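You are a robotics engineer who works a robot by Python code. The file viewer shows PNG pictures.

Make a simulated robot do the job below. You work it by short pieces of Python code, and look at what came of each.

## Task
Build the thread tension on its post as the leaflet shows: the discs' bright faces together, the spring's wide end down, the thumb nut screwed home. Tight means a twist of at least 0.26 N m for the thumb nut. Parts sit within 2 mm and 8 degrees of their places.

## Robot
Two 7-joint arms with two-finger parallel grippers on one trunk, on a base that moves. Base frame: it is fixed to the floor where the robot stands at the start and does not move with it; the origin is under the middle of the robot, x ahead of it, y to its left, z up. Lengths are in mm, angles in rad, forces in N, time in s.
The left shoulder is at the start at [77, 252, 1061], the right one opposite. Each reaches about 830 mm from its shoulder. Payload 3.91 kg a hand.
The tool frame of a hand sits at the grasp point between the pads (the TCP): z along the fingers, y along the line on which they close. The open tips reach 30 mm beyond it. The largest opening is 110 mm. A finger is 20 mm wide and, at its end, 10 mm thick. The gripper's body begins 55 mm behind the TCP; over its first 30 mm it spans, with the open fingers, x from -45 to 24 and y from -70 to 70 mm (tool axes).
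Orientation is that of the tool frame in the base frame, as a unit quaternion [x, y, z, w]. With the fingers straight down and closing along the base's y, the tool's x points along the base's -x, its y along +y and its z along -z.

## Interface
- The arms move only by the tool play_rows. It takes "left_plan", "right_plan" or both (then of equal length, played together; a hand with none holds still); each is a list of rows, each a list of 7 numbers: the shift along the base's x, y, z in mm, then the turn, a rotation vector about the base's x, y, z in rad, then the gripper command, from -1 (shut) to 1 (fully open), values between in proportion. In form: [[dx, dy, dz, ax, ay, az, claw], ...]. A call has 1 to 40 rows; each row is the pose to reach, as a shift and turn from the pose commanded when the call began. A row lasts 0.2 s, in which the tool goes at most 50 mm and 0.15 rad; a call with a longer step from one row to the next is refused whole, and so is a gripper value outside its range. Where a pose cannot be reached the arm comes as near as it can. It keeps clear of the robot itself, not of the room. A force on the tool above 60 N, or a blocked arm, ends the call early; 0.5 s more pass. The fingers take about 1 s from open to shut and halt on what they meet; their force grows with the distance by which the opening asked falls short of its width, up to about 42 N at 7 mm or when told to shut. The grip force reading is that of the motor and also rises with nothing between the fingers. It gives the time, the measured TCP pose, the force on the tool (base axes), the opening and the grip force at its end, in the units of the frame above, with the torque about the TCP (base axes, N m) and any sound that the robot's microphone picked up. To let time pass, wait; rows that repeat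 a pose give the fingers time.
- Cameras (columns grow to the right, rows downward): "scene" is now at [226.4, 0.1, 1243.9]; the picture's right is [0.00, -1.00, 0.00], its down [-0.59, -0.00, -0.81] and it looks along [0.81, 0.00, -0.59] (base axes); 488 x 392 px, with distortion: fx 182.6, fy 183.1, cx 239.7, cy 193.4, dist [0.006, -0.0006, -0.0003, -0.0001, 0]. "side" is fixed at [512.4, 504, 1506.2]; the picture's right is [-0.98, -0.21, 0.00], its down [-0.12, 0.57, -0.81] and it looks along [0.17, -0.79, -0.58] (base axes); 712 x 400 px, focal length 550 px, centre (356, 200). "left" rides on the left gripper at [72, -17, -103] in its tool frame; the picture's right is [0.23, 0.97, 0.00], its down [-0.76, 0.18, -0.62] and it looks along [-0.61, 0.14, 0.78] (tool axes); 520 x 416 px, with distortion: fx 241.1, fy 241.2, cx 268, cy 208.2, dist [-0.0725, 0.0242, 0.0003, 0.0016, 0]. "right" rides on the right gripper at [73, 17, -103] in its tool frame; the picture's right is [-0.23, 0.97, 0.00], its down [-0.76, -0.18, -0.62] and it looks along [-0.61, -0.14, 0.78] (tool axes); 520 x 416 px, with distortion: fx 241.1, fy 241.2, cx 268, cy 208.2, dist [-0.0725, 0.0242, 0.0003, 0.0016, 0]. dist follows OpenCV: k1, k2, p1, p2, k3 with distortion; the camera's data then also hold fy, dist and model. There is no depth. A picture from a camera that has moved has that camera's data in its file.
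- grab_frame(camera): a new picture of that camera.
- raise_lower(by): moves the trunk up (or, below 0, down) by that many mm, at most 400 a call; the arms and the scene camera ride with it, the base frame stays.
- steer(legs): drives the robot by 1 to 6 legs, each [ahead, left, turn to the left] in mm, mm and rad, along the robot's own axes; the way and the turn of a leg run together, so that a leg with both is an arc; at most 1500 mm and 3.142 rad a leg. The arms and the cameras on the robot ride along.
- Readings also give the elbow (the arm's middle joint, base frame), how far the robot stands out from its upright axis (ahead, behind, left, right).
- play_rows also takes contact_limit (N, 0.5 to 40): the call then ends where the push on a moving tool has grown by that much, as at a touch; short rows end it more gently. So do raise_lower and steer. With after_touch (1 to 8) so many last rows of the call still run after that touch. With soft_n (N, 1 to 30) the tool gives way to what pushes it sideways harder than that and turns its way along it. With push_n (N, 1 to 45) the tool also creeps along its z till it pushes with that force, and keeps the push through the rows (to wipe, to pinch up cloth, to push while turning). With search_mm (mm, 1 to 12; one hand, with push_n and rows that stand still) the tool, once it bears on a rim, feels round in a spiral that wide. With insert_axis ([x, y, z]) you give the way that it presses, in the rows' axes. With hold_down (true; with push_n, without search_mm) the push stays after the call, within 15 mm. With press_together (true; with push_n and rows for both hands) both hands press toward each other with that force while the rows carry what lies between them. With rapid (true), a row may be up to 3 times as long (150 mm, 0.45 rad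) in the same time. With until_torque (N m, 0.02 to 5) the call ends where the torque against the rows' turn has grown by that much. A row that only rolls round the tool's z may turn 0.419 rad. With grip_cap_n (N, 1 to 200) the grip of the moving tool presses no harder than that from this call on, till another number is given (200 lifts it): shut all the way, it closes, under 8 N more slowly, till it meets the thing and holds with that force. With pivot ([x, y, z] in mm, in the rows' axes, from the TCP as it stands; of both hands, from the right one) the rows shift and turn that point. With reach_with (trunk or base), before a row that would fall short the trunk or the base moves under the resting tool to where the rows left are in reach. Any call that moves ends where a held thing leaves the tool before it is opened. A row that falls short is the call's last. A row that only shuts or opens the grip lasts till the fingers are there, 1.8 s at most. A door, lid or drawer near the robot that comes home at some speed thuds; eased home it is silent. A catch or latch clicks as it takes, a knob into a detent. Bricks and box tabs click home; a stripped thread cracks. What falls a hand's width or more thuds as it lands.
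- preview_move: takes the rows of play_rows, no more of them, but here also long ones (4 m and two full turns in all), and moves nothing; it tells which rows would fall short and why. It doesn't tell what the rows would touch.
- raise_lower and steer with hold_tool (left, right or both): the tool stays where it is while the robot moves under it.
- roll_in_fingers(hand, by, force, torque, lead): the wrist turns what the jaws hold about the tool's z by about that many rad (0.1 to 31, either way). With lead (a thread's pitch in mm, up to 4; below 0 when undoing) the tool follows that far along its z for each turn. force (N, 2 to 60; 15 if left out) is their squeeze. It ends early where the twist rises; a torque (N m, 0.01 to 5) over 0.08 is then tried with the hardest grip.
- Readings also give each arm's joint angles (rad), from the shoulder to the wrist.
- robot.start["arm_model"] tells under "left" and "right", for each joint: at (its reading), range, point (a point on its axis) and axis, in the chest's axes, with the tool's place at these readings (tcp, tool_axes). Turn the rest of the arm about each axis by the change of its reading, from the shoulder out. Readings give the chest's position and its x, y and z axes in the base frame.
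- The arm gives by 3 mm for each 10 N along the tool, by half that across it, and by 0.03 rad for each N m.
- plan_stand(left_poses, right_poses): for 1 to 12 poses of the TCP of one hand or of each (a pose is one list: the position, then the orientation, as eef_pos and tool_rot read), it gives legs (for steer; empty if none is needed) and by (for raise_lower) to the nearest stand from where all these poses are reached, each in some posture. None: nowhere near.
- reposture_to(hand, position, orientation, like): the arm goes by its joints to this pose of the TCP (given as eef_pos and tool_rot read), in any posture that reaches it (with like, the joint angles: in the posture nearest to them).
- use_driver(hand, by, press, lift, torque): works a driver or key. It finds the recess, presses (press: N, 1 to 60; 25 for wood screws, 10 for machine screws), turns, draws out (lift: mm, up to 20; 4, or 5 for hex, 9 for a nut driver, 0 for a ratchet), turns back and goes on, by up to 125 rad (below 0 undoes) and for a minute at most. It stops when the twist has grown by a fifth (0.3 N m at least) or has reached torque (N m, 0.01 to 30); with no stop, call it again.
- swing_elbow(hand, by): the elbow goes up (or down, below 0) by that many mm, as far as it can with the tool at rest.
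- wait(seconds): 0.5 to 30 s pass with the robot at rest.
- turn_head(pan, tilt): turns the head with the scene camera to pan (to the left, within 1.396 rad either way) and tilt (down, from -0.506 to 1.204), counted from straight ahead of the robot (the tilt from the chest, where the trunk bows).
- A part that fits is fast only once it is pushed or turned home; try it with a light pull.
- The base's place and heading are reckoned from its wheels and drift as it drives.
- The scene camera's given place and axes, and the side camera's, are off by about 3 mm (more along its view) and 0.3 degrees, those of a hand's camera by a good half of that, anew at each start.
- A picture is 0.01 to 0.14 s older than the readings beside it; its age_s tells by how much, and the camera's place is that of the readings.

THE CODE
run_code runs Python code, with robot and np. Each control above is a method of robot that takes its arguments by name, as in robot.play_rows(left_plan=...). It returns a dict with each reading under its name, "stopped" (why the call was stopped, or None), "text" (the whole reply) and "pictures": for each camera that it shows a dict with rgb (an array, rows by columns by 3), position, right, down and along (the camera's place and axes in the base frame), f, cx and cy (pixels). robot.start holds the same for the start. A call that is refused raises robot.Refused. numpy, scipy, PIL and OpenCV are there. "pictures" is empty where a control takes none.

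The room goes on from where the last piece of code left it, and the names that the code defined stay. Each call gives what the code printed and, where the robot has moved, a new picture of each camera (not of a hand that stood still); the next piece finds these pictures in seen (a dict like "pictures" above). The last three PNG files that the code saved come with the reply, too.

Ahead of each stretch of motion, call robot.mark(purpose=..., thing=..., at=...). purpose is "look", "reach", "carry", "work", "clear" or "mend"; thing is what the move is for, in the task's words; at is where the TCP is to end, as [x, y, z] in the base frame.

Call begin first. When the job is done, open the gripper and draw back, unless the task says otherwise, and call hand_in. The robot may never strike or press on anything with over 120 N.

Request:
begin()

```text
The code runs in /workdir/runs/start0.
t: 0.0
left_eef_pos: [439.3, 146.3, 1097.9]
left_tool_rot: [0.0, 1.0, 0.0, 0.0]
left_wrist_force: [0.7, 0.3, -0.4]
left_wrist_torque: [0.0, -0.01, 0.0]
left_opening: 110.1
left_finger_force: 0.0
left_joint angles: [2.398, 0.572, -1.185, 1.82, -1.194, 2.011, -1.765]
left_elbow: [358.1, 409.8, 1143.4]
right_eef_pos: [347.4, -114.1, 1045.6]
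right_tool_rot: [0.0, 1.0, 0.0, 0.0]
right_wrist_force: [0.7, -1.2, -0.4]
right_wrist_torque: [0.0, -0.01, -0.02]
right_opening: 110.0
right_finger_force: 0.1
right_joint angles: [2.194, 0.49, -1.011, 2.18, -1.164, 2.011, -1.346]
right_elbow: [380.3, -387.3, 1091.8]
trunk travel left (down, up): [-323.0, 191.0]
robot x, y, heading: [0.9, 3.4, 0.003]
stands out: [484.0, 312.0, 482.0, 460.0]
chest position: [59.6, 0.1, 1070.8]
chest axes: [[0.8448, 0.0, -0.5351], [0.0, 1.0, 0.0], [0.5351, 0.0, 0.8448]]
head pan, tilt: [0.002, 0.635]
at 0 s; pictures: scene, right, left, side
```

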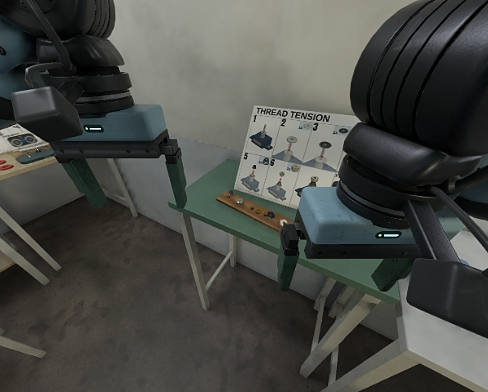

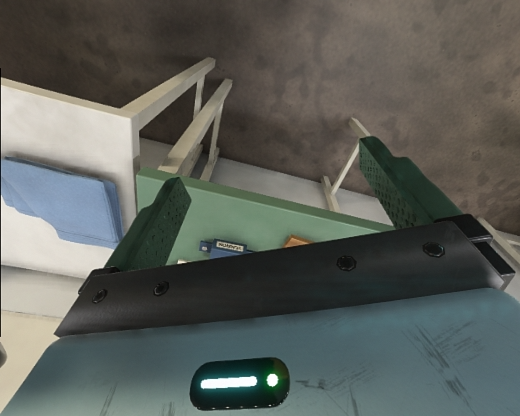

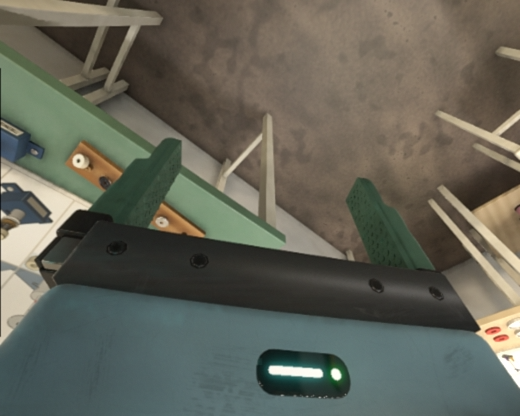

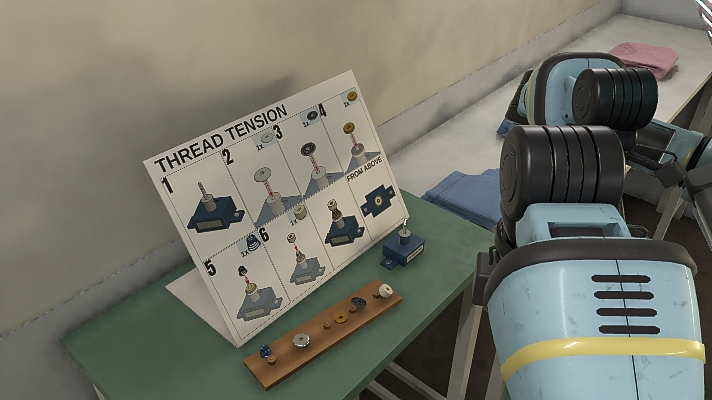

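```python
from PIL import Image
import cv2
print(robot.start.keys())
for k,v in robot.start['pictures'].items():
    print(k,{a:b for a,b in v.items() if a!='rgb'})
def crop(p,box,s,name):
    im=Image.fromarray(np.asarray(p['rgb']).astype(np.uint8)).crop(box)
    im=im.resize((int(im.width*s),int(im.height*s)),Image.BICUBIC); im.save(name)
P=robot.start['pictures']
crop(P['side'],(130,60,430,360),4,'a.png')
crop(P['side'],(230,200,450,400),6,'b.png')
crop(P['scene'],(200,90,370,250),6,'c.png')
print(robot.start['arm_model'])
```

```text
dict_keys(['stopped', 'text', 't', 'left_eef_pos', 'left_tool_rot', 'left_wrist_force', 'left_wrist_torque', 'left_opening', 'left_finger_force', 'left_joint angles', 'left_elbow', 'right_eef_pos', 'right_tool_rot', 'right_wrist_force', 'right_wrist_torque', 'right_opening', 'right_finger_force', 'right_joint angles', 'right_elbow', 'trunk travel left (down, up)', 'robot x, y, heading', 'stands out', 'chest position', 'chest axes', 'head pan, tilt', 'pictures', 'arm_model'])
scene {'position': array([2.2640e+02, 1.0000e-01, 1.2439e+03]), 'right': array([ 0.001, -1.   ,  0.   ]), 'down': array([-5.929e-01, -6.000e-04, -8.053e-01]), 'along': array([ 8.053e-01,  8.000e-04, -5.929e-01]), 'f': 182.6, 'cx': 239.7, 'cy': 193.4, 'fy': 183.1, 'dist': array([ 0.006 , -0.0006, -0.0003, -0.0001,  0.    ]), 'model': 'radial', 'age_s': 0.032}
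right {'position': array([ 274.9,  -97.9, 1149. ]), 'right': array([ 0.2272,  0.9739, -0.    ]), 'down': array([ 0.761 , -0.1775,  0.624 ]), 'along': array([ 0.6077, -0.1417, -0.7815]), 'f': 241.1, 'cx': 268.0, 'cy': 208.2, 'fy': 241.2, 'dist': array([-0.0725,  0.0242,  0.0003,  0.0016,  0.    ]), 'model': 'radial', 'age_s': 0.027}
left {'position': array([ 366.5,  128.9, 1203. ]), 'right': array([-0.2274,  0.9738, -0.0011]), 'down': array([0.7621, 0.1787, 0.6224]), 'along': array([ 0.6062,  0.1406, -0.7828]), 'f': 241.1, 'cx': 268.0, 'cy': 208.2, 'fy': 241.2, 'dist': array([-0.0725,  0.0242,  0.0003,  0.0016,  0.    ]), 'model': 'radial', 'age_s': 0.026}
side {'position': array([ 512.4,  504. , 1506.2]), 'right': array([-0.9778, -0.2093,  0.    ]), 'down': array([-0.1223,  0.5713, -0.8116]), 'along': array([ 0.1699, -0.7936, -0.5842]), 'f': 549.5, 'cx': 356.0, 'cy': 200.0, 'age_s': 0.022}
{'left': {'at': [2.39861, 0.57264, -1.18455, 1.81968, -1.19328, 2.00992, -1.76453], 'range': [[-1.15192, 2.96706], [-0.40143, 2.56563], [-2.56563, 2.56563], [0.03491, 2.51327], [-2.86234, 2.86234], [-2.00713, 2.00713], [-3.00197, 3.00197]], 'point': [[20.0, 182.0, 0.0], [20.0, 252.0, 0.0], [76.8, 306.1, 61.8], [211.1, 409.0, 224.7], [220.3, 331.7, 291.8], [203.6, 146.2, 386.4], [233.0, 146.2, 340.0]], 'axis': [[0.0, -1.0, 0.0], [-0.7364, 0.0, 0.6766], [-0.5686, -0.5419, -0.6189], [0.8202, -0.3167, -0.4764], [0.0798, 0.888, -0.4529], [0.8289, 0.1933, 0.525], [-0.5351, 0.0001, 0.8448]], 'slides': [False, False, False, False, False, False, False], 'tcp': [305.2, 146.2, 225.9], 'tool_axes': [[-0.8448, -0.0008, -0.5351], [-0.0006, 1.0, -0.0005], [0.5351, -0.0001, -0.8448]]}, 'right': {'at': [2.19336, 0.48956, -1.01055, 2.17974, -1.16431, 2.00992, -1.34478], 'range': [[-1.15192, 2.96706], [-0.40143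, 2.56563], [-2.56563, 2.56563], [0.03491, 2.51327], [-2.86234, 2.86234], [-2.00713, 2.00713], [-3.00197, 3.00197]], 'point': [[20.0, -182.0, 0.0], [20.0, -252.0, 0.0], [91.6, -299.0, 51.4], [259.0, -386.1, 191.2], [237.7, -298.1, 239.9], [154.4, -113.8, 292.1], [183.8, -113.8, 245.7]], 'axis': [[0.0, -1.0, 0.0], [0.5832, 0.0, -0.8124], [0.7169, -0.4703, 0.5146], [-0.697, -0.4689, 0.5425], [-0.3988, 0.8822, 0.2503], [-0.823, -0.2239, -0.5221], [0.5357, -0.0003, -0.8444]], 'slides': [False, False, False, False, False, False, False], 'tcp': [256.2, -113.9, 131.7], 'tool_axes': [[-0.8444, 0.0002, -0.5357], [0.0003, 1.0, -0.0001], [0.5357, -0.0003, -0.8444]]}}
at 0 s; pictures: a.png, b.png, c.png
```

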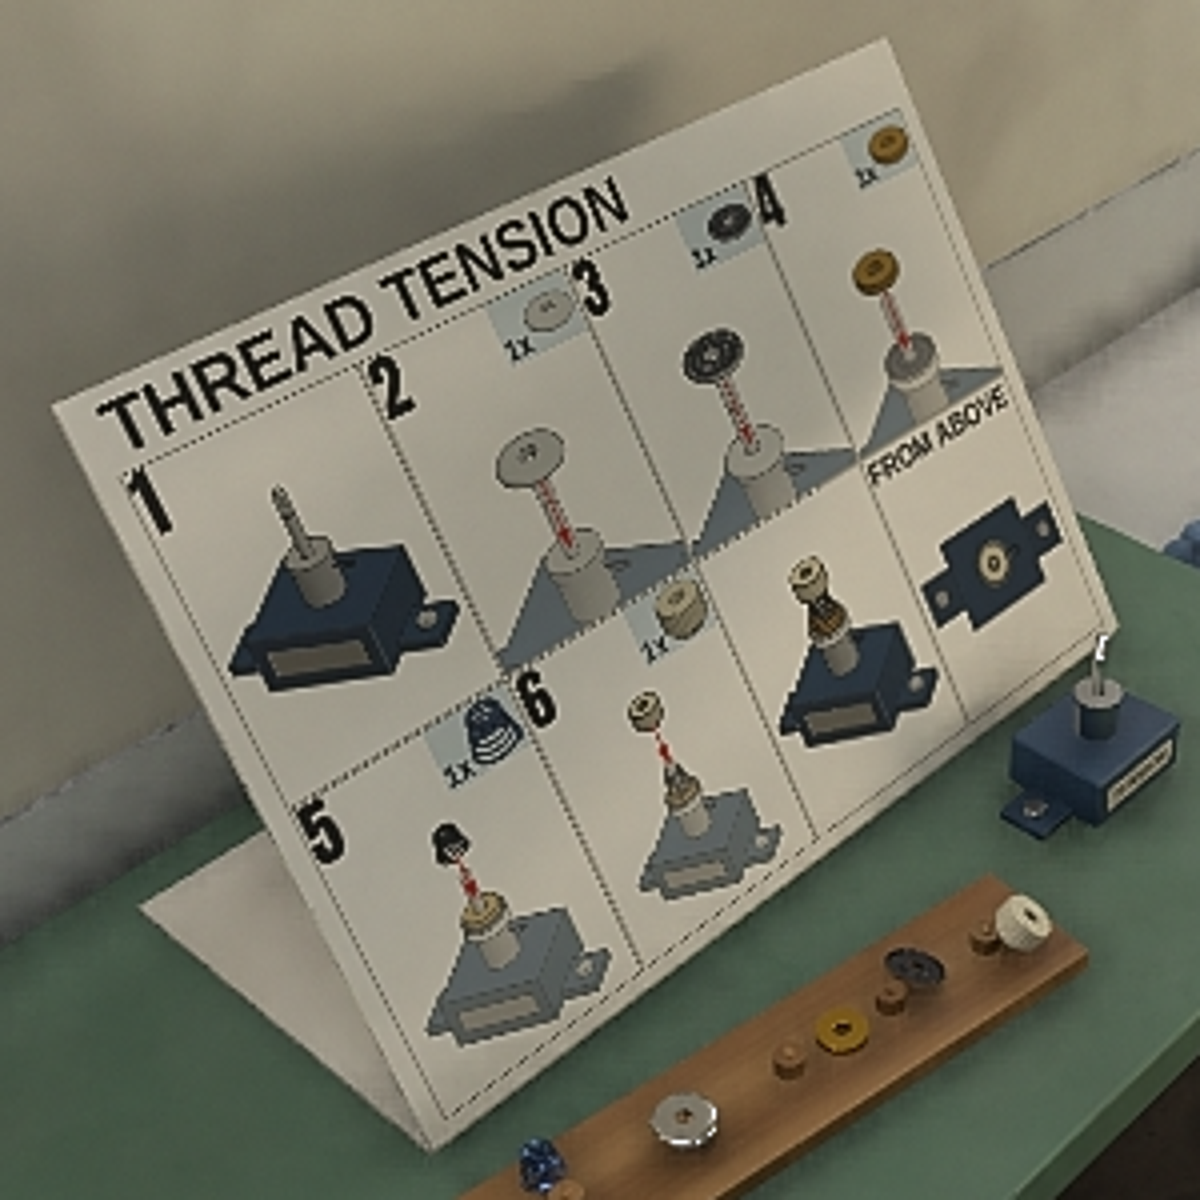

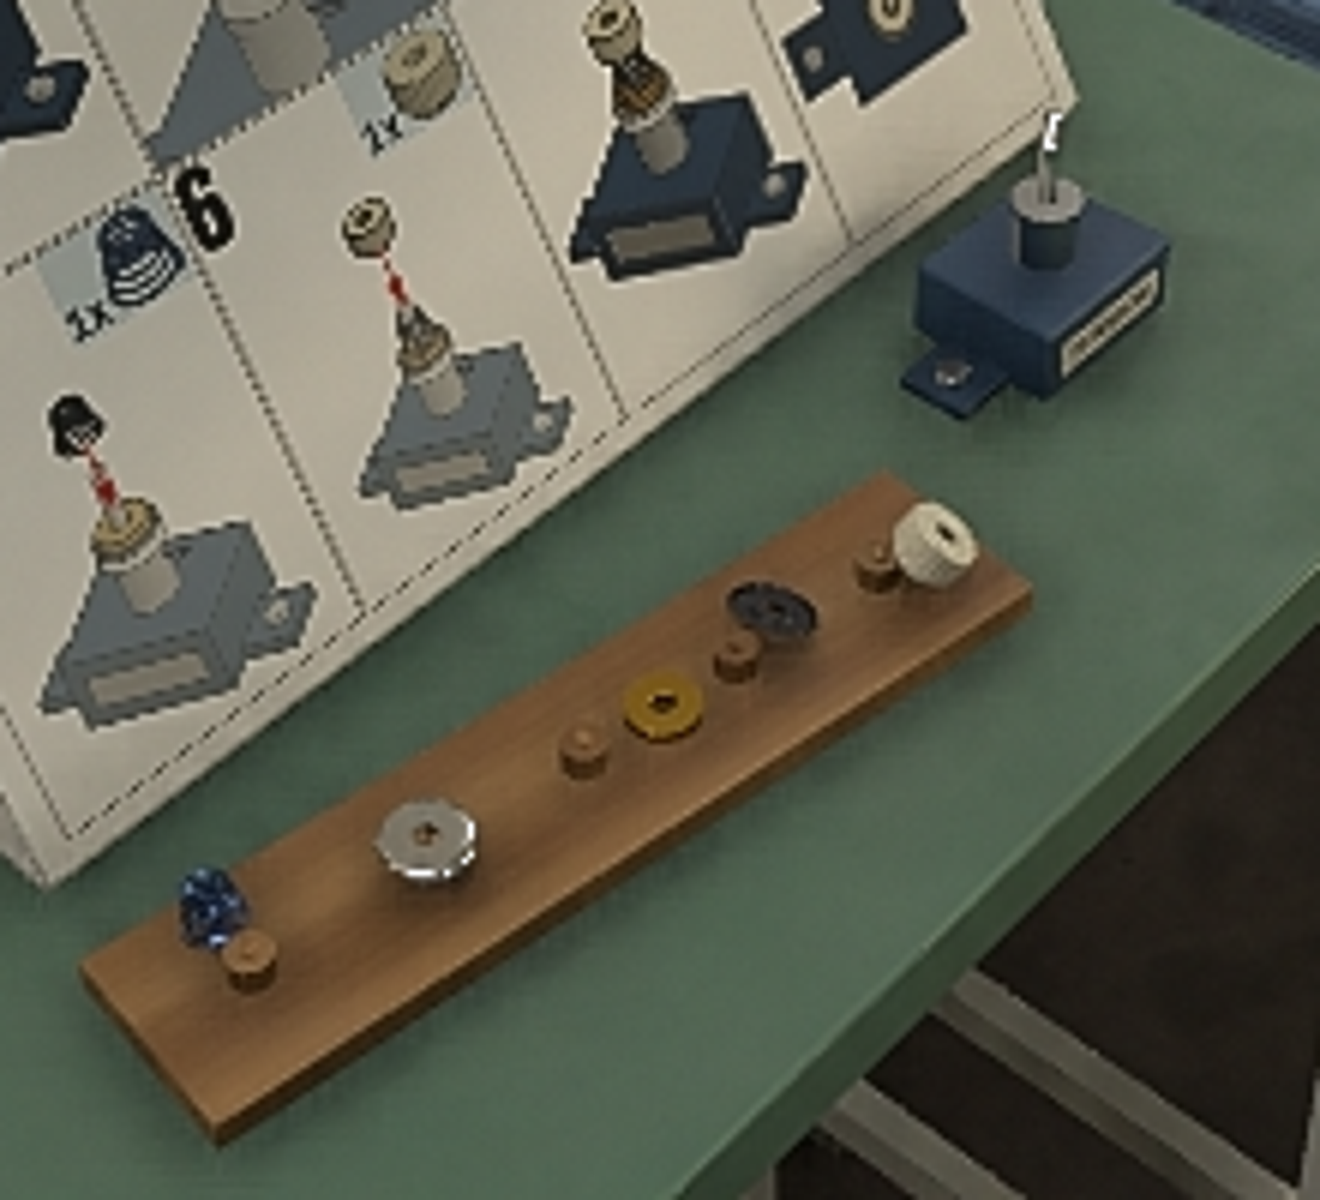

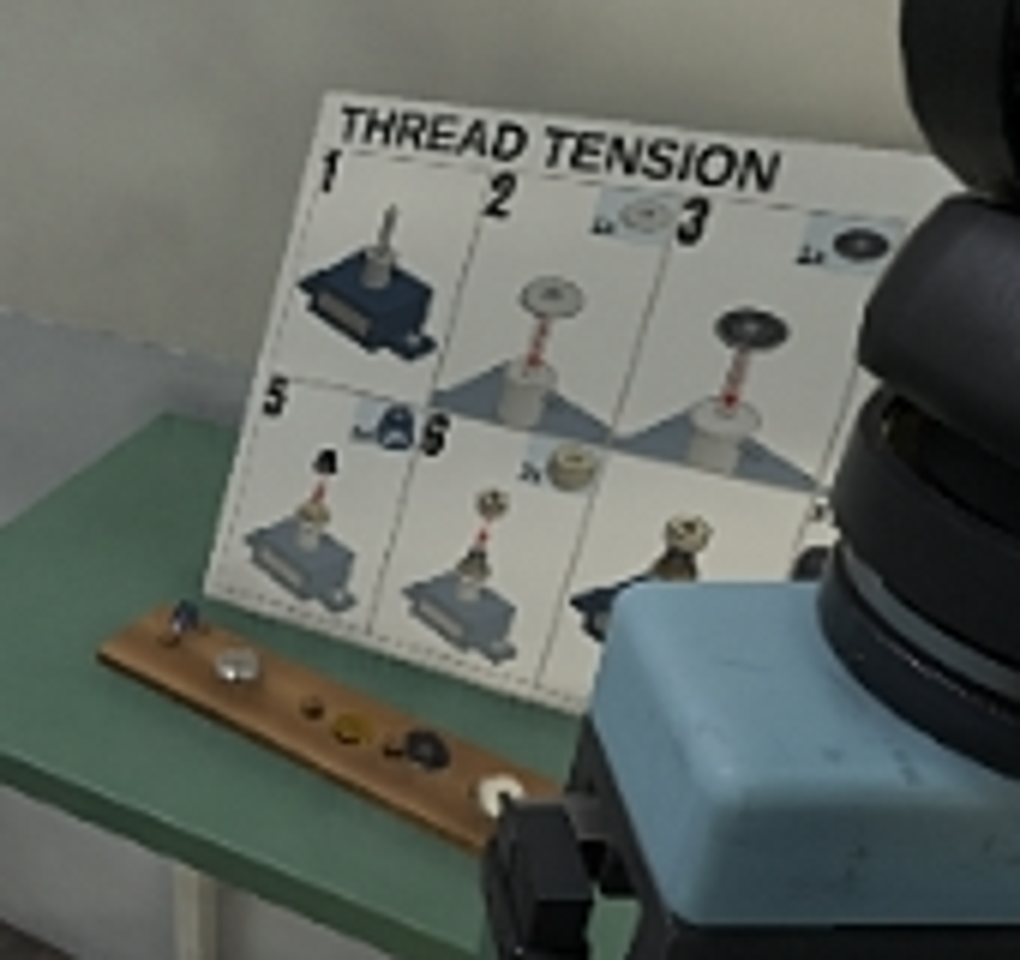

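```python
from scipy.spatial.transform import Rotation as Rot
from scipy.optimize import least_squares
np.set_printoptions(precision=3,suppress=True,linewidth=160)
def KD(p):
    K=np.array([[p['f'],0,p['cx']],[0,p.get('fy',p['f']),p['cy']],[0,0,1.]])
    D=np.array(p.get('dist',np.zeros(5)),float)
    return K,D
def RM(p): return np.array([p['right'],p['down'],p['along']]).T
def ray(p,u,v):
    K,D=KD(p)
    x=cv2.undistortPointsIter(np.array([[[u,v]]],float),K,D,None,None,(3,50,1e-9))[0,0]
    d=RM(p)@np.array([x[0],x[1],1.]); return np.array(p['position'],float),d/np.linalg.norm(d)
def proj(p,X):
    X=np.atleast_2d(np.array(X,float)); K,D=KD(p)
    c=(X-p['position'])@RM(p)
    uv,_=cv2.projectPoints(c,np.zeros(3),np.zeros(3),K,D); return uv[:,0,:].squeeze()
def onz(p,u,v,z):
    o,d=ray(p,u,v); return o+d*(z-o[2])/d[2]
def tri(obs):
    A=np.zeros((3,3));b=np.zeros(3);rs=[]
    for p,u,v in obs:
        o,d=ray(p,u,v);M=np.eye(3)-np.outer(d,d);A+=M;b+=M@o;rs.append((o,M))
    X=np.linalg.solve(A,b); return X,[round(float(np.linalg.norm(M@(X-o))),1) for o,M in rs]
def crop(p,box,s,name,grid=10,marks=None,gain=1.0):
    a=np.clip(np.asarray(p['rgb']).astype(float)*gain,0,255).astype(np.uint8)
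    x0,y0,x1,y1=box
    im=np.array(Image.fromarray(a).crop(box).resize((int((x1-x0)*s),int((y1-y0)*s)),Image.BICUBIC))
    if grid:
        for x in range((x0//grid+1)*grid,x1,grid):
            X=int((x-x0+.5)*s); cv2.line(im,(X,0),(X,8),(255,255,0),1); cv2.putText(im,str(x),(X-12,20),0,.4,(255,255,0),1)
        for y in range((y0//grid+1)*grid,y1,grid):
            Y=int((y-y0+.5)*s); cv2.line(im,(0,Y),(8,Y),(255,255,0),1); cv2.putText(im,str(y),(10,Y+4),0,.4,(255,255,0),1)
    if marks is not None:
        for m in marks:
            m=np.atleast_2d(m)
            q=((m-[x0,y0]+.5)*s)
            if len(m)==1: cv2.drawMarker(im,tuple(int(t) for t in q[0]),(255,0,0),cv2.MARKER_CROSS,9,1)
            else: cv2.polylines(im,[(q*16).astype(np.int32)],False,(255,0,0),1,cv2.LINE_AA,4)
    if name: Image.fromarray(im).save(name)
    return im
def avg(cam,n=6):
    ps=[robot.grab_frame(camera=cam) for i in range(n)]
    ps=[q['pictures'][cam] for q in ps]
    p=dict(ps[-1]); p['rgb']=np.mean([np.asarray(q['rgb'],float) for q in ps],0); return p
S0=avg('side');C0=avg('scene');L0=avg('left');R0=avg('right')
crop(S0,(240,270,410,400),8,'a.png',gain=1.3)
crop(C0,(210,185,300,240),14,'b.png',gain=1.3)
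crop(L0,(0,110,210,250),6,'c.png')
```

```text
at 0 s; pictures: a.png, b.png, c.png
```

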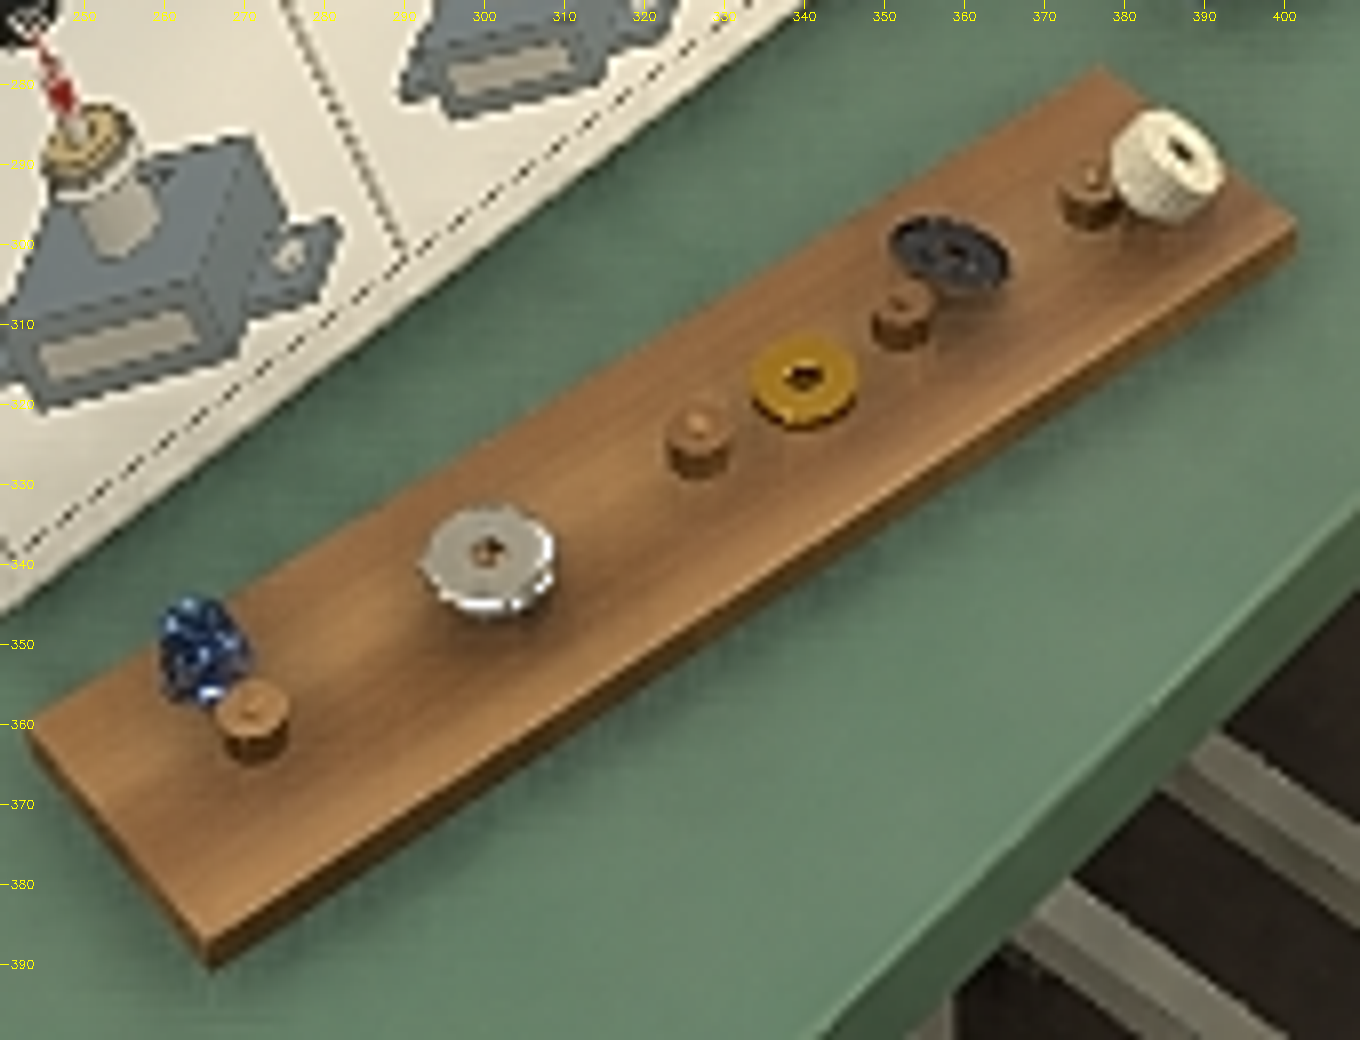

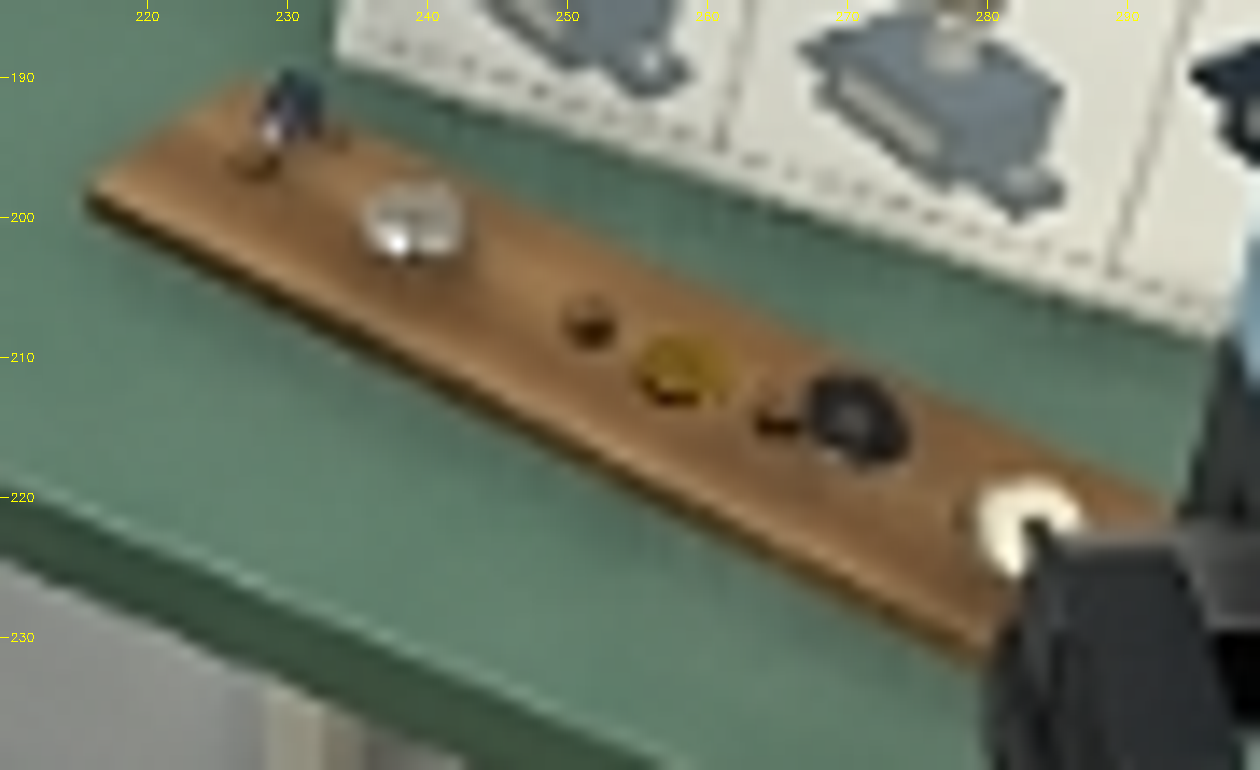

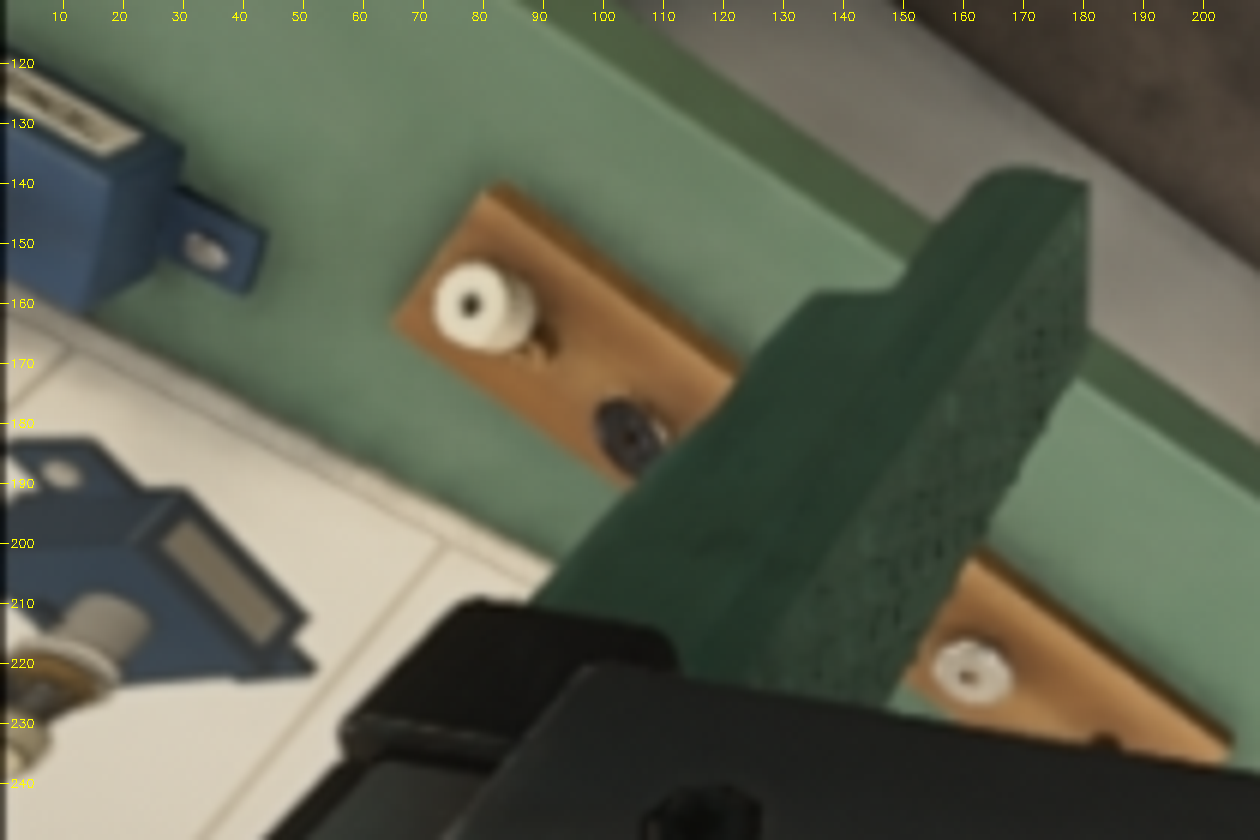

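```python
def px(box,s,X,Y): return (box[0]+X/s-.5, box[1]+Y/s-.5)
a=lambda X,Y:(S0,*px((240,270),8,X,Y))
b=lambda X,Y:(C0,*px((210,185),14,X,Y))
c=lambda X,Y:(L0,*px((0,110),6,X,Y))
print('disc1',tri([a(487,550),b(413,212),c(968,677)]))
print('disc2',tri([a(953,255),b(855,418),c(630,438)]))
print('nut',tri([a(1181,150),b(1040,535),c(470,305)]))
print('washer',tri([a(804,375),b(677,366)]))
print('spring',tri([a(203,650),b(292,108)]))
print('board near-left',tri([a(208,940),b(85,186),c(1233,755)]))
print('board near-right',tri([a(1298,217),c(488,192)]))
print('board far-right',tri([a(1100,65),c(392,322)]))
print('board far-left',tri([a(26,730),b(240,82)]))
crop(S0,(370,205,440,280),14,'a.png',gain=1.3)
crop(R0,(170,225,330,270),8,'b.png',gain=1.3)
crop(S0,(0,40,712,400),2,'c.png',grid=50)
```

```text
disc1 (array([702.056,   0.821, 871.258]), [2.9, 3.3, 0.4])
disc2 (array([635.707, -94.028, 866.431]), [2.2, 2.2, 0.6])
nut (array([ 595.698, -125.387,  872.605]), [2.5, 2.9, 1.4])
washer (array([656.767, -58.406, 863.663]), [3.5, 3.5])
spring (array([745.966,  31.694, 869.304]), [2.8, 2.8])
board near-left (array([727.881,  82.58 , 859.666]), [2.8, 3.4, 1.0])
board near-right (array([ 570.931, -123.422,  861.185]), [2.3, 2.3])
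board far-right (array([ 618.567, -161.439,  858.652]), [1.8, 1.8])
board far-left (array([775.042,  46.633, 857.099]), [3.3, 3.3])
at 0 s; pictures: a.png, b.png, c.png
```

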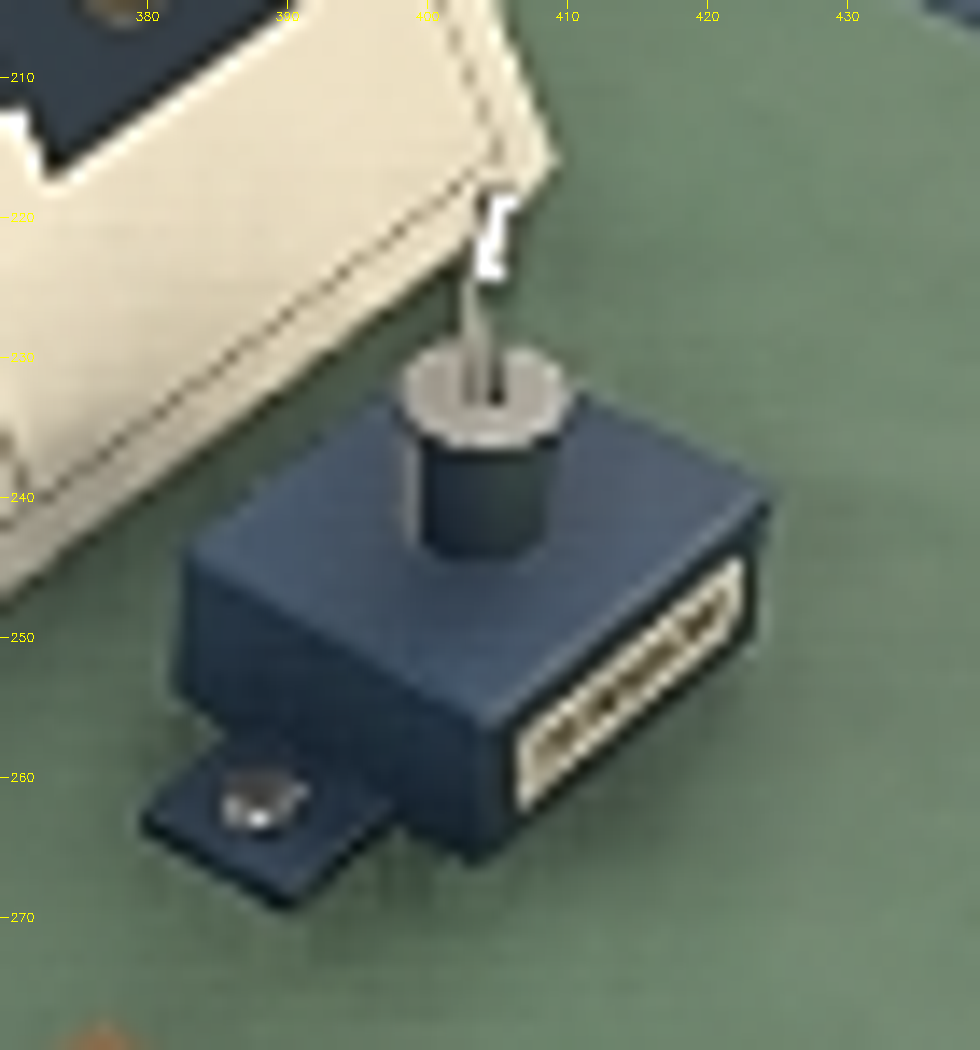

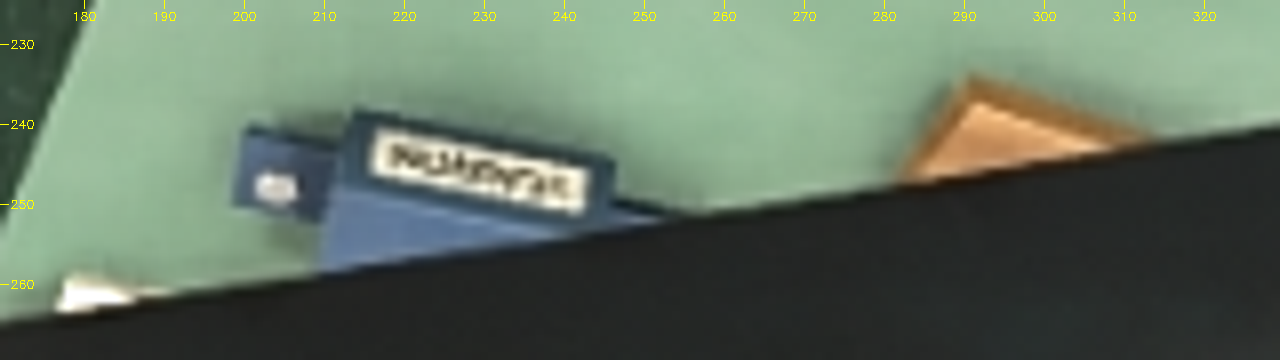

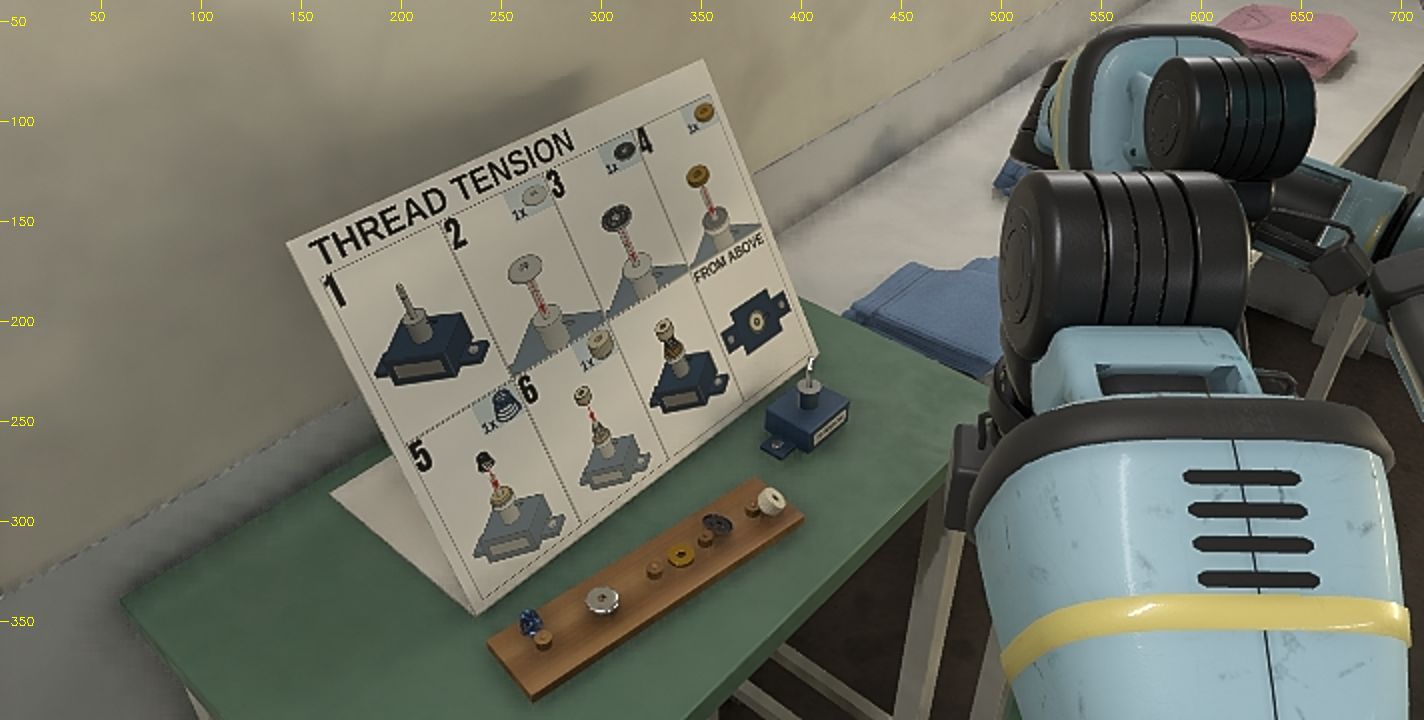

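```python
a=lambda X,Y:(S0,*px((370,205),14,X,Y))
r=lambda X,Y:(R0,*px((170,225),8,X,Y))
s=lambda X,Y:(S0,*px((0,40),2,X,Y))
print('screw',tri([a(262,797),c(205,250)]))
print('box top corner near-left',tri([a(485,722),c(108,180)]))
print('box top corner near-right',tri([a(772,495),r(328,183)]))
print('box bottom corner near-left',tri([a(475,866),c(184,148),r(614,160)]))
print('box bottom corner near-right',tri([a(755,635),r(354,108)]))
for z in (895,900,905,910): print('boss top',onz(*a(485,395),z))
for q in [(185,550),(485,722),(772,495)]: print(onz(*a(*q),880))
print('table',[onz(*s(*q),850) for q in [(120,601),(205,718),(725,700),(950,462),(990,383),(800,298)]])
print('leaf bottom',[onz(*s(*q),850) for q in [(476,614),(820,352),(330,493)]])
print('leaf top left',tri([s(286,242),(C0,200+327/6,90+92/6)]))
print('leaf top right',onz(*s(703,59),1085))
```

```text
screw (array([ 607.17 , -207.722,  856.962]), [1.4, 1.4])
box top corner near-left (array([ 580.166, -208.752,  873.624]), [1.3, 1.3])
box top corner near-right (array([ 550.652, -262.646,  872.601]), [0.1, 0.1])
box bottom corner near-left (array([ 580.69 , -209.297,  849.596]), [1.1, 1.4, 0.4])
box bottom corner near-right (array([ 551.054, -260.951,  850.382]), [0.1, 0.1])
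boss top [ 586.758 -247.706  895.   ]
boss top [ 586.15  -241.557  900.   ]
boss top [ 585.542 -235.407  905.   ]
boss top [ 584.933 -229.258  910.   ]
[ 621.084 -227.76   880.   ]
[ 579.763 -203.524  880.   ]
[ 550.264 -253.892  880.   ]
table [array([1065.203,   60.068,  850.   ]), array([944.465, 137.167, 850.   ]), array([601.287,  49.212, 850.   ]), array([ 458.39 , -225.713,  850.   ]), array([ 425.476, -343.999,  850.   ]), array([ 622.366, -447.101,  850.   ])]
leaf bottom [array([797.77 ,  15.359, 850.   ]), array([ 589.414, -358.401,  850.   ]), array([965.897, -78.414, 850.   ])]
leaf top left (array([ 925.844,  -52.596, 1114.128]), [2.9, 2.9])
leaf top right [ 736.578 -496.288 1085.   ]
at 0 s; pictures: none, as the robot has not moved
```

```python
a=lambda X,Y:(S0,*px((240,270),8,X,Y))
for n,q in dict(spring=(253,710),washer=(699,430),disc2=(903,303),nut=(1090,185)).items(): print('peg',n,onz(*a(*q),866))
print('disc1',onz(*a(487,552),870),'washer',onz(*a(804,375),862),'disc2',onz(*a(950,256),866),'nut top',onz(*a(1181,150),874),'spring',onz(*a(203,650),869))
def Rt(yaw,axis=(0,0,1)):
    # tool pointing against 'axis' (up direction), yaw about z from the default (camera toward -x)
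    R=Rot.from_euler('z',yaw)*Rot.from_quat([0,1,0,0])
    ax=np.array(axis,float);ax/=np.linalg.norm(ax)
    v=np.cross([0,0,1],ax);n=np.linalg.norm(v)
    return R if n<1e-9 else Rot.from_rotvec(v/n*np.arctan2(n,ax[2]))*R
def pose(p,R): return [float(x) for x in list(p)+list(R.as_quat())]
poses=[pose((587,-247,920),Rt(1.0)),pose((587,-247,980),Rt(-0.5)),pose((702,1,892),Rt(1.0)),pose((657,-58,888),Rt(0.93)),pose((636,-94,890),Rt(1.2)),pose((746,32,890),Rt(-0.8)),pose((588,-128,895),Rt(0.3,(-.4,-.13,.9)))]
print(robot.plan_stand(right_poses=poses))
AM=robot.start['arm_model']
def fk(side,q):
    m=AM[side];R=np.eye(3);t=np.zeros(3);pts=[]
    for i in range(7):
        p=np.array(m['point'][i]);ax=np.array(m['axis'][i]);Ri=Rot.from_rotvec(ax/np.linalg.norm(ax)*(q[i]-m['at'][i])).as_matrix()
        pts.append(R@p+t); t=R@(p-Ri@p)+t;R=R@Ri
    return R@np.array(m['tcp'])+t, R@np.array(m['tool_axes']).T, pts
CP=np.array(robot.start['chest position']);CA=np.array(robot.start['chest axes']).T
p,R,pts=fk('right',robot.start['right_joint angles']);print(CP+CA@p,CA@R,[CP+CA@x for x in pts])
```

```text
peg spring [736.026  36.925 866.   ]
peg washer [674.735 -42.731 866.   ]
peg disc2 [643.796 -82.585 866.   ]
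peg nut [ 613.749 -121.831  866.   ]
disc1 [704.411  -2.87  870.   ] washer [659.348 -63.885 862.   ] disc2 [637.373 -96.797 866.   ] nut top [ 596.34  -127.457  874.   ] spring [748.135  28.454 869.   ]
{'stopped': None, 'text': 'legs: [[150.0, 150.0, 0.0]]\nby: 0.0', 'legs': [[150.0, 150.0, 0.0]], 'by': 0.0, 'pictures': {}}
[ 346.522 -114.153 1045.007] [[-1.    -0.001  0.001]
 [-0.001  1.    -0.002]
 [-0.001 -0.002 -1.   ]] [array([  76.496, -181.9  , 1060.098]), array([  76.496, -251.9  , 1060.098]), array([ 164.464, -298.939, 1065.263]), array([ 380.638, -386.128, 1093.915]), array([ 388.696, -298.107, 1146.419]), array([ 346.253, -113.756, 1234.986]), array([ 346.29 , -113.842, 1180.055])]
at 0 s; pictures: scene, side
```

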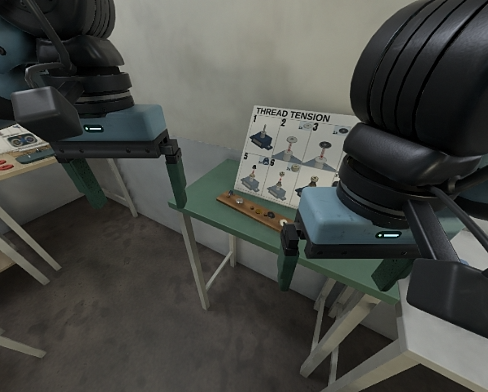

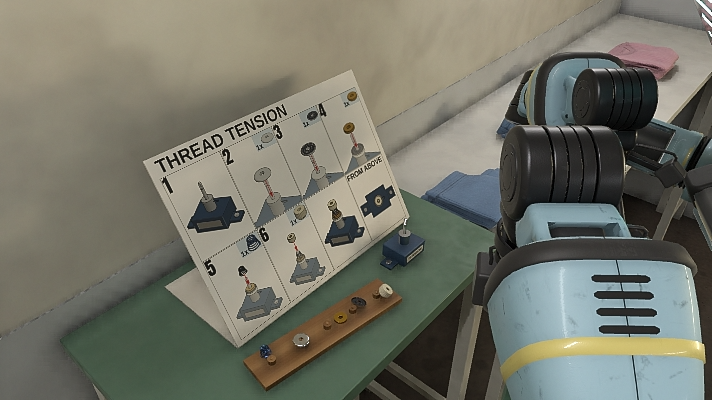

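```python
nv=np.array([.873,-.487,0]);tv=np.array([.487,.873,0])
def ik(side,p,R,cp,ca,q0,w=0.02):
    rg=np.array(AM[side]['range']);mid=rg.mean(1);hw=(rg[:,1]-rg[:,0])/2
    pt=ca.T@(np.array(p)-cp);Rm=ca.T@R.as_matrix()
    def f(q):
        pp,RR,_=fk(side,q)
        return np.r_[(pp-pt)/100,Rot.from_matrix(RR@Rm.T).as_rotvec(),w*((q-mid)/hw)**4,0.002*(q-q0)]
    s=least_squares(f,np.clip(q0,rg[:,0]+.01,rg[:,1]-.01),bounds=(rg[:,0],rg[:,1]),max_nfev=40)
    return s.x,np.linalg.norm(s.fun[:6]),np.min(np.minimum(s.x-rg[:,0],rg[:,1]-s.x))
q0=np.array(robot.start['right_joint angles'])
T=[((587,-247,920),Rt(1.0)),((587,-247,980),Rt(1.0)),((587,-247,960),Rt(-0.5)),((702,1,892),Rt(1.0)),((702,1,970),Rt(1.0)),((746,32,890),Rt(-0.6)),((746,32,960),Rt(-0.6)),((752,28,890),Rt(-0.6,(.2,-.15,1))),((588,-128,895),Rt(0.3,(-.4,-.13,.9))),((636,-100,890),Rt(1.15,(-.15,-.35,.9)))]
for n_,t_,h,dz in [(150,300,-.5,0),(200,300,-.5,0),(200,350,-.5,0),(170,400,-.5,0),(170,300,-.3,0),(170,300,0,0),(200,350,-.5,80)]:
    B=nv*n_+tv*t_;Rz=Rot.from_euler('z',h).as_matrix()
    out=[ik('right',p,R,B+Rz@CP+[0,0,dz],Rz@CA,q0) for p,R in T]
    print(n_,t_,h,dz,B[:2],[(round(o[1],2),round(o[2],2)) for o in out])
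    print('   ',out[0][0],out[5][0])
crop(R0,(100,40,420,240),4,'a.png',grid=20)
```

```text
150 300 -0.5 0 [277.05 188.85] [(np.float64(0.45), np.float64(0.0)), (np.float64(0.49), np.float64(0.0)), (np.float64(0.0), np.float64(0.37)), (np.float64(0.12), np.float64(0.0)), (np.float64(0.13), np.float64(0.0)), (np.float64(0.0), np.float64(0.36)), (np.float64(0.0), np.float64(0.36)), (np.float64(0.0), np.float64(0.33)), (np.float64(0.0), np.float64(0.15)), (np.float64(0.3), np.float64(0.0))]
    [ 2.967  0.645 -2.453  2.214 -1.583  1.006 -3.002] [ 2.272 -0.037 -1.682  1.377 -1.414  1.484 -1.642]
200 300 -0.5 0 [320.7 164.5] [(np.float64(0.37), np.float64(0.0)), (np.float64(0.36), np.float64(0.0)), (np.float64(0.0), np.float64(0.36)), (np.float64(0.0), np.float64(0.01)), (np.float64(0.0), np.float64(0.0)), (np.float64(0.0), np.float64(0.39)), (np.float64(0.0), np.float64(0.39)), (np.float64(0.0), np.float64(0.38)), (np.float64(0.02), np.float64(0.0)), (np.float64(0.22), np.float64(0.0))]
    [ 2.437  0.899 -1.756  2.27  -1.571  1.583 -3.002] [ 2.287 -0.012 -1.674  1.57  -1.418  1.467 -1.476]
200 350 -0.5 0 [345.05 208.15] [(np.float64(0.46), np.float64(0.0)), (np.float64(0.49), np.float64(0.0)), (np.float64(0.0), np.float64(0.32)), (np.float64(0.0), np.float64(0.0)), (np.float64(0.0), np.float64(0.0)), (np.float64(0.0), np.float64(0.54)), (np.float64(0.0), np.float64(0.47)), (np.float64(0.0), np.float64(0.52)), (np.float64(0.06), np.float64(0.0)), (np.float64(0.27), np.float64(0.0))]
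    [ 2.967  0.875 -2.401  2.362 -1.626  1.235 -3.002] [ 2.295  0.138 -1.682  1.725 -1.427  1.459 -1.471]
170 400 -0.5 0 [343.21 266.41] [(np.float64(0.6), np.float64(0.0)), (np.float64(0.69), np.float64(0.0)), (np.float64(0.0), np.float64(0.29)), (np.float64(0.11), np.float64(0.0)), (np.float64(0.11), np.float64(0.0)), (np.float64(0.0), np.float64(0.54)), (np.float64(0.0), np.float64(0.46)), (np.float64(0.0), np.float64(0.5)), (np.float64(0.0), np.float64(0.06)), (np.float64(0.4), np.float64(0.0))]
    [ 2.967  0.935 -2.465  2.288 -1.743  1.275 -3.002] [ 2.292  0.274 -1.693  1.747 -1.435  1.467 -1.585]
170 300 -0.3 0 [294.51 179.11] [(np.float64(0.38), np.float64(0.0)), (np.float64(0.36), np.float64(0.0)), (np.float64(0.0), np.float64(0.28)), (np.float64(0.0), np.float64(0.07)), (np.float64(0.0), np.float64(0.05)), (np.float64(0.0), np.float64(0.54)), (np.float64(0.0), np.float64(0.46)), (np.float64(0.0), np.float64(0.52)), (np.float64(0.13), np.float64(0.0)), (np.float64(0.21), np.float64(0.0))]
    [ 2.482  1.166 -1.798  2.329 -1.572  1.658 -3.002] [ 2.291  0.252 -1.695  1.7   -1.432  1.467 -1.41 ]
170 300 0 0 [294.51 179.11] [(np.float64(0.39), np.float64(0.0)), (np.float64(0.37), np.float64(0.0)), (np.float64(0.0), np.float64(0.12)), (np.float64(0.0), np.float64(0.25)), (np.float64(0.0), np.float64(0.24)), (np.float64(0.0), np.float64(0.49)), (np.float64(0.0), np.float64(0.42)), (np.float64(0.0), np.float64(0.53)), (np.float64(0.44), np.float64(0.0)), (np.float64(0.24), np.float64(0.0))]
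    [ 2.967  1.675 -2.163  2.496 -1.519  1.943 -3.002] [ 2.285  0.681 -1.685  2.027 -1.475  1.502 -1.205]
200 350 -0.5 80 [345.05 208.15] [(np.float64(0.35), np.float64(0.0)), (np.float64(0.43), np.float64(0.0)), (np.float64(0.0), np.float64(0.35)), (np.float64(0.0), np.float64(0.01)), (np.float64(0.0), np.float64(0.0)), (np.float64(0.0), np.float64(0.53)), (np.float64(0.0), np.float64(0.54)), (np.float64(0.0), np.float64(0.53)), (np.float64(0.01), np.float64(0.0)), (np.float64(0.17), np.float64(0.0))]
    [ 2.839  0.796 -2.566  2.331 -1.807  1.024 -3.002] [ 2.129  0.129 -1.743  1.71  -1.601  1.4   -1.458]
at 0 s; pictures: a.png
```

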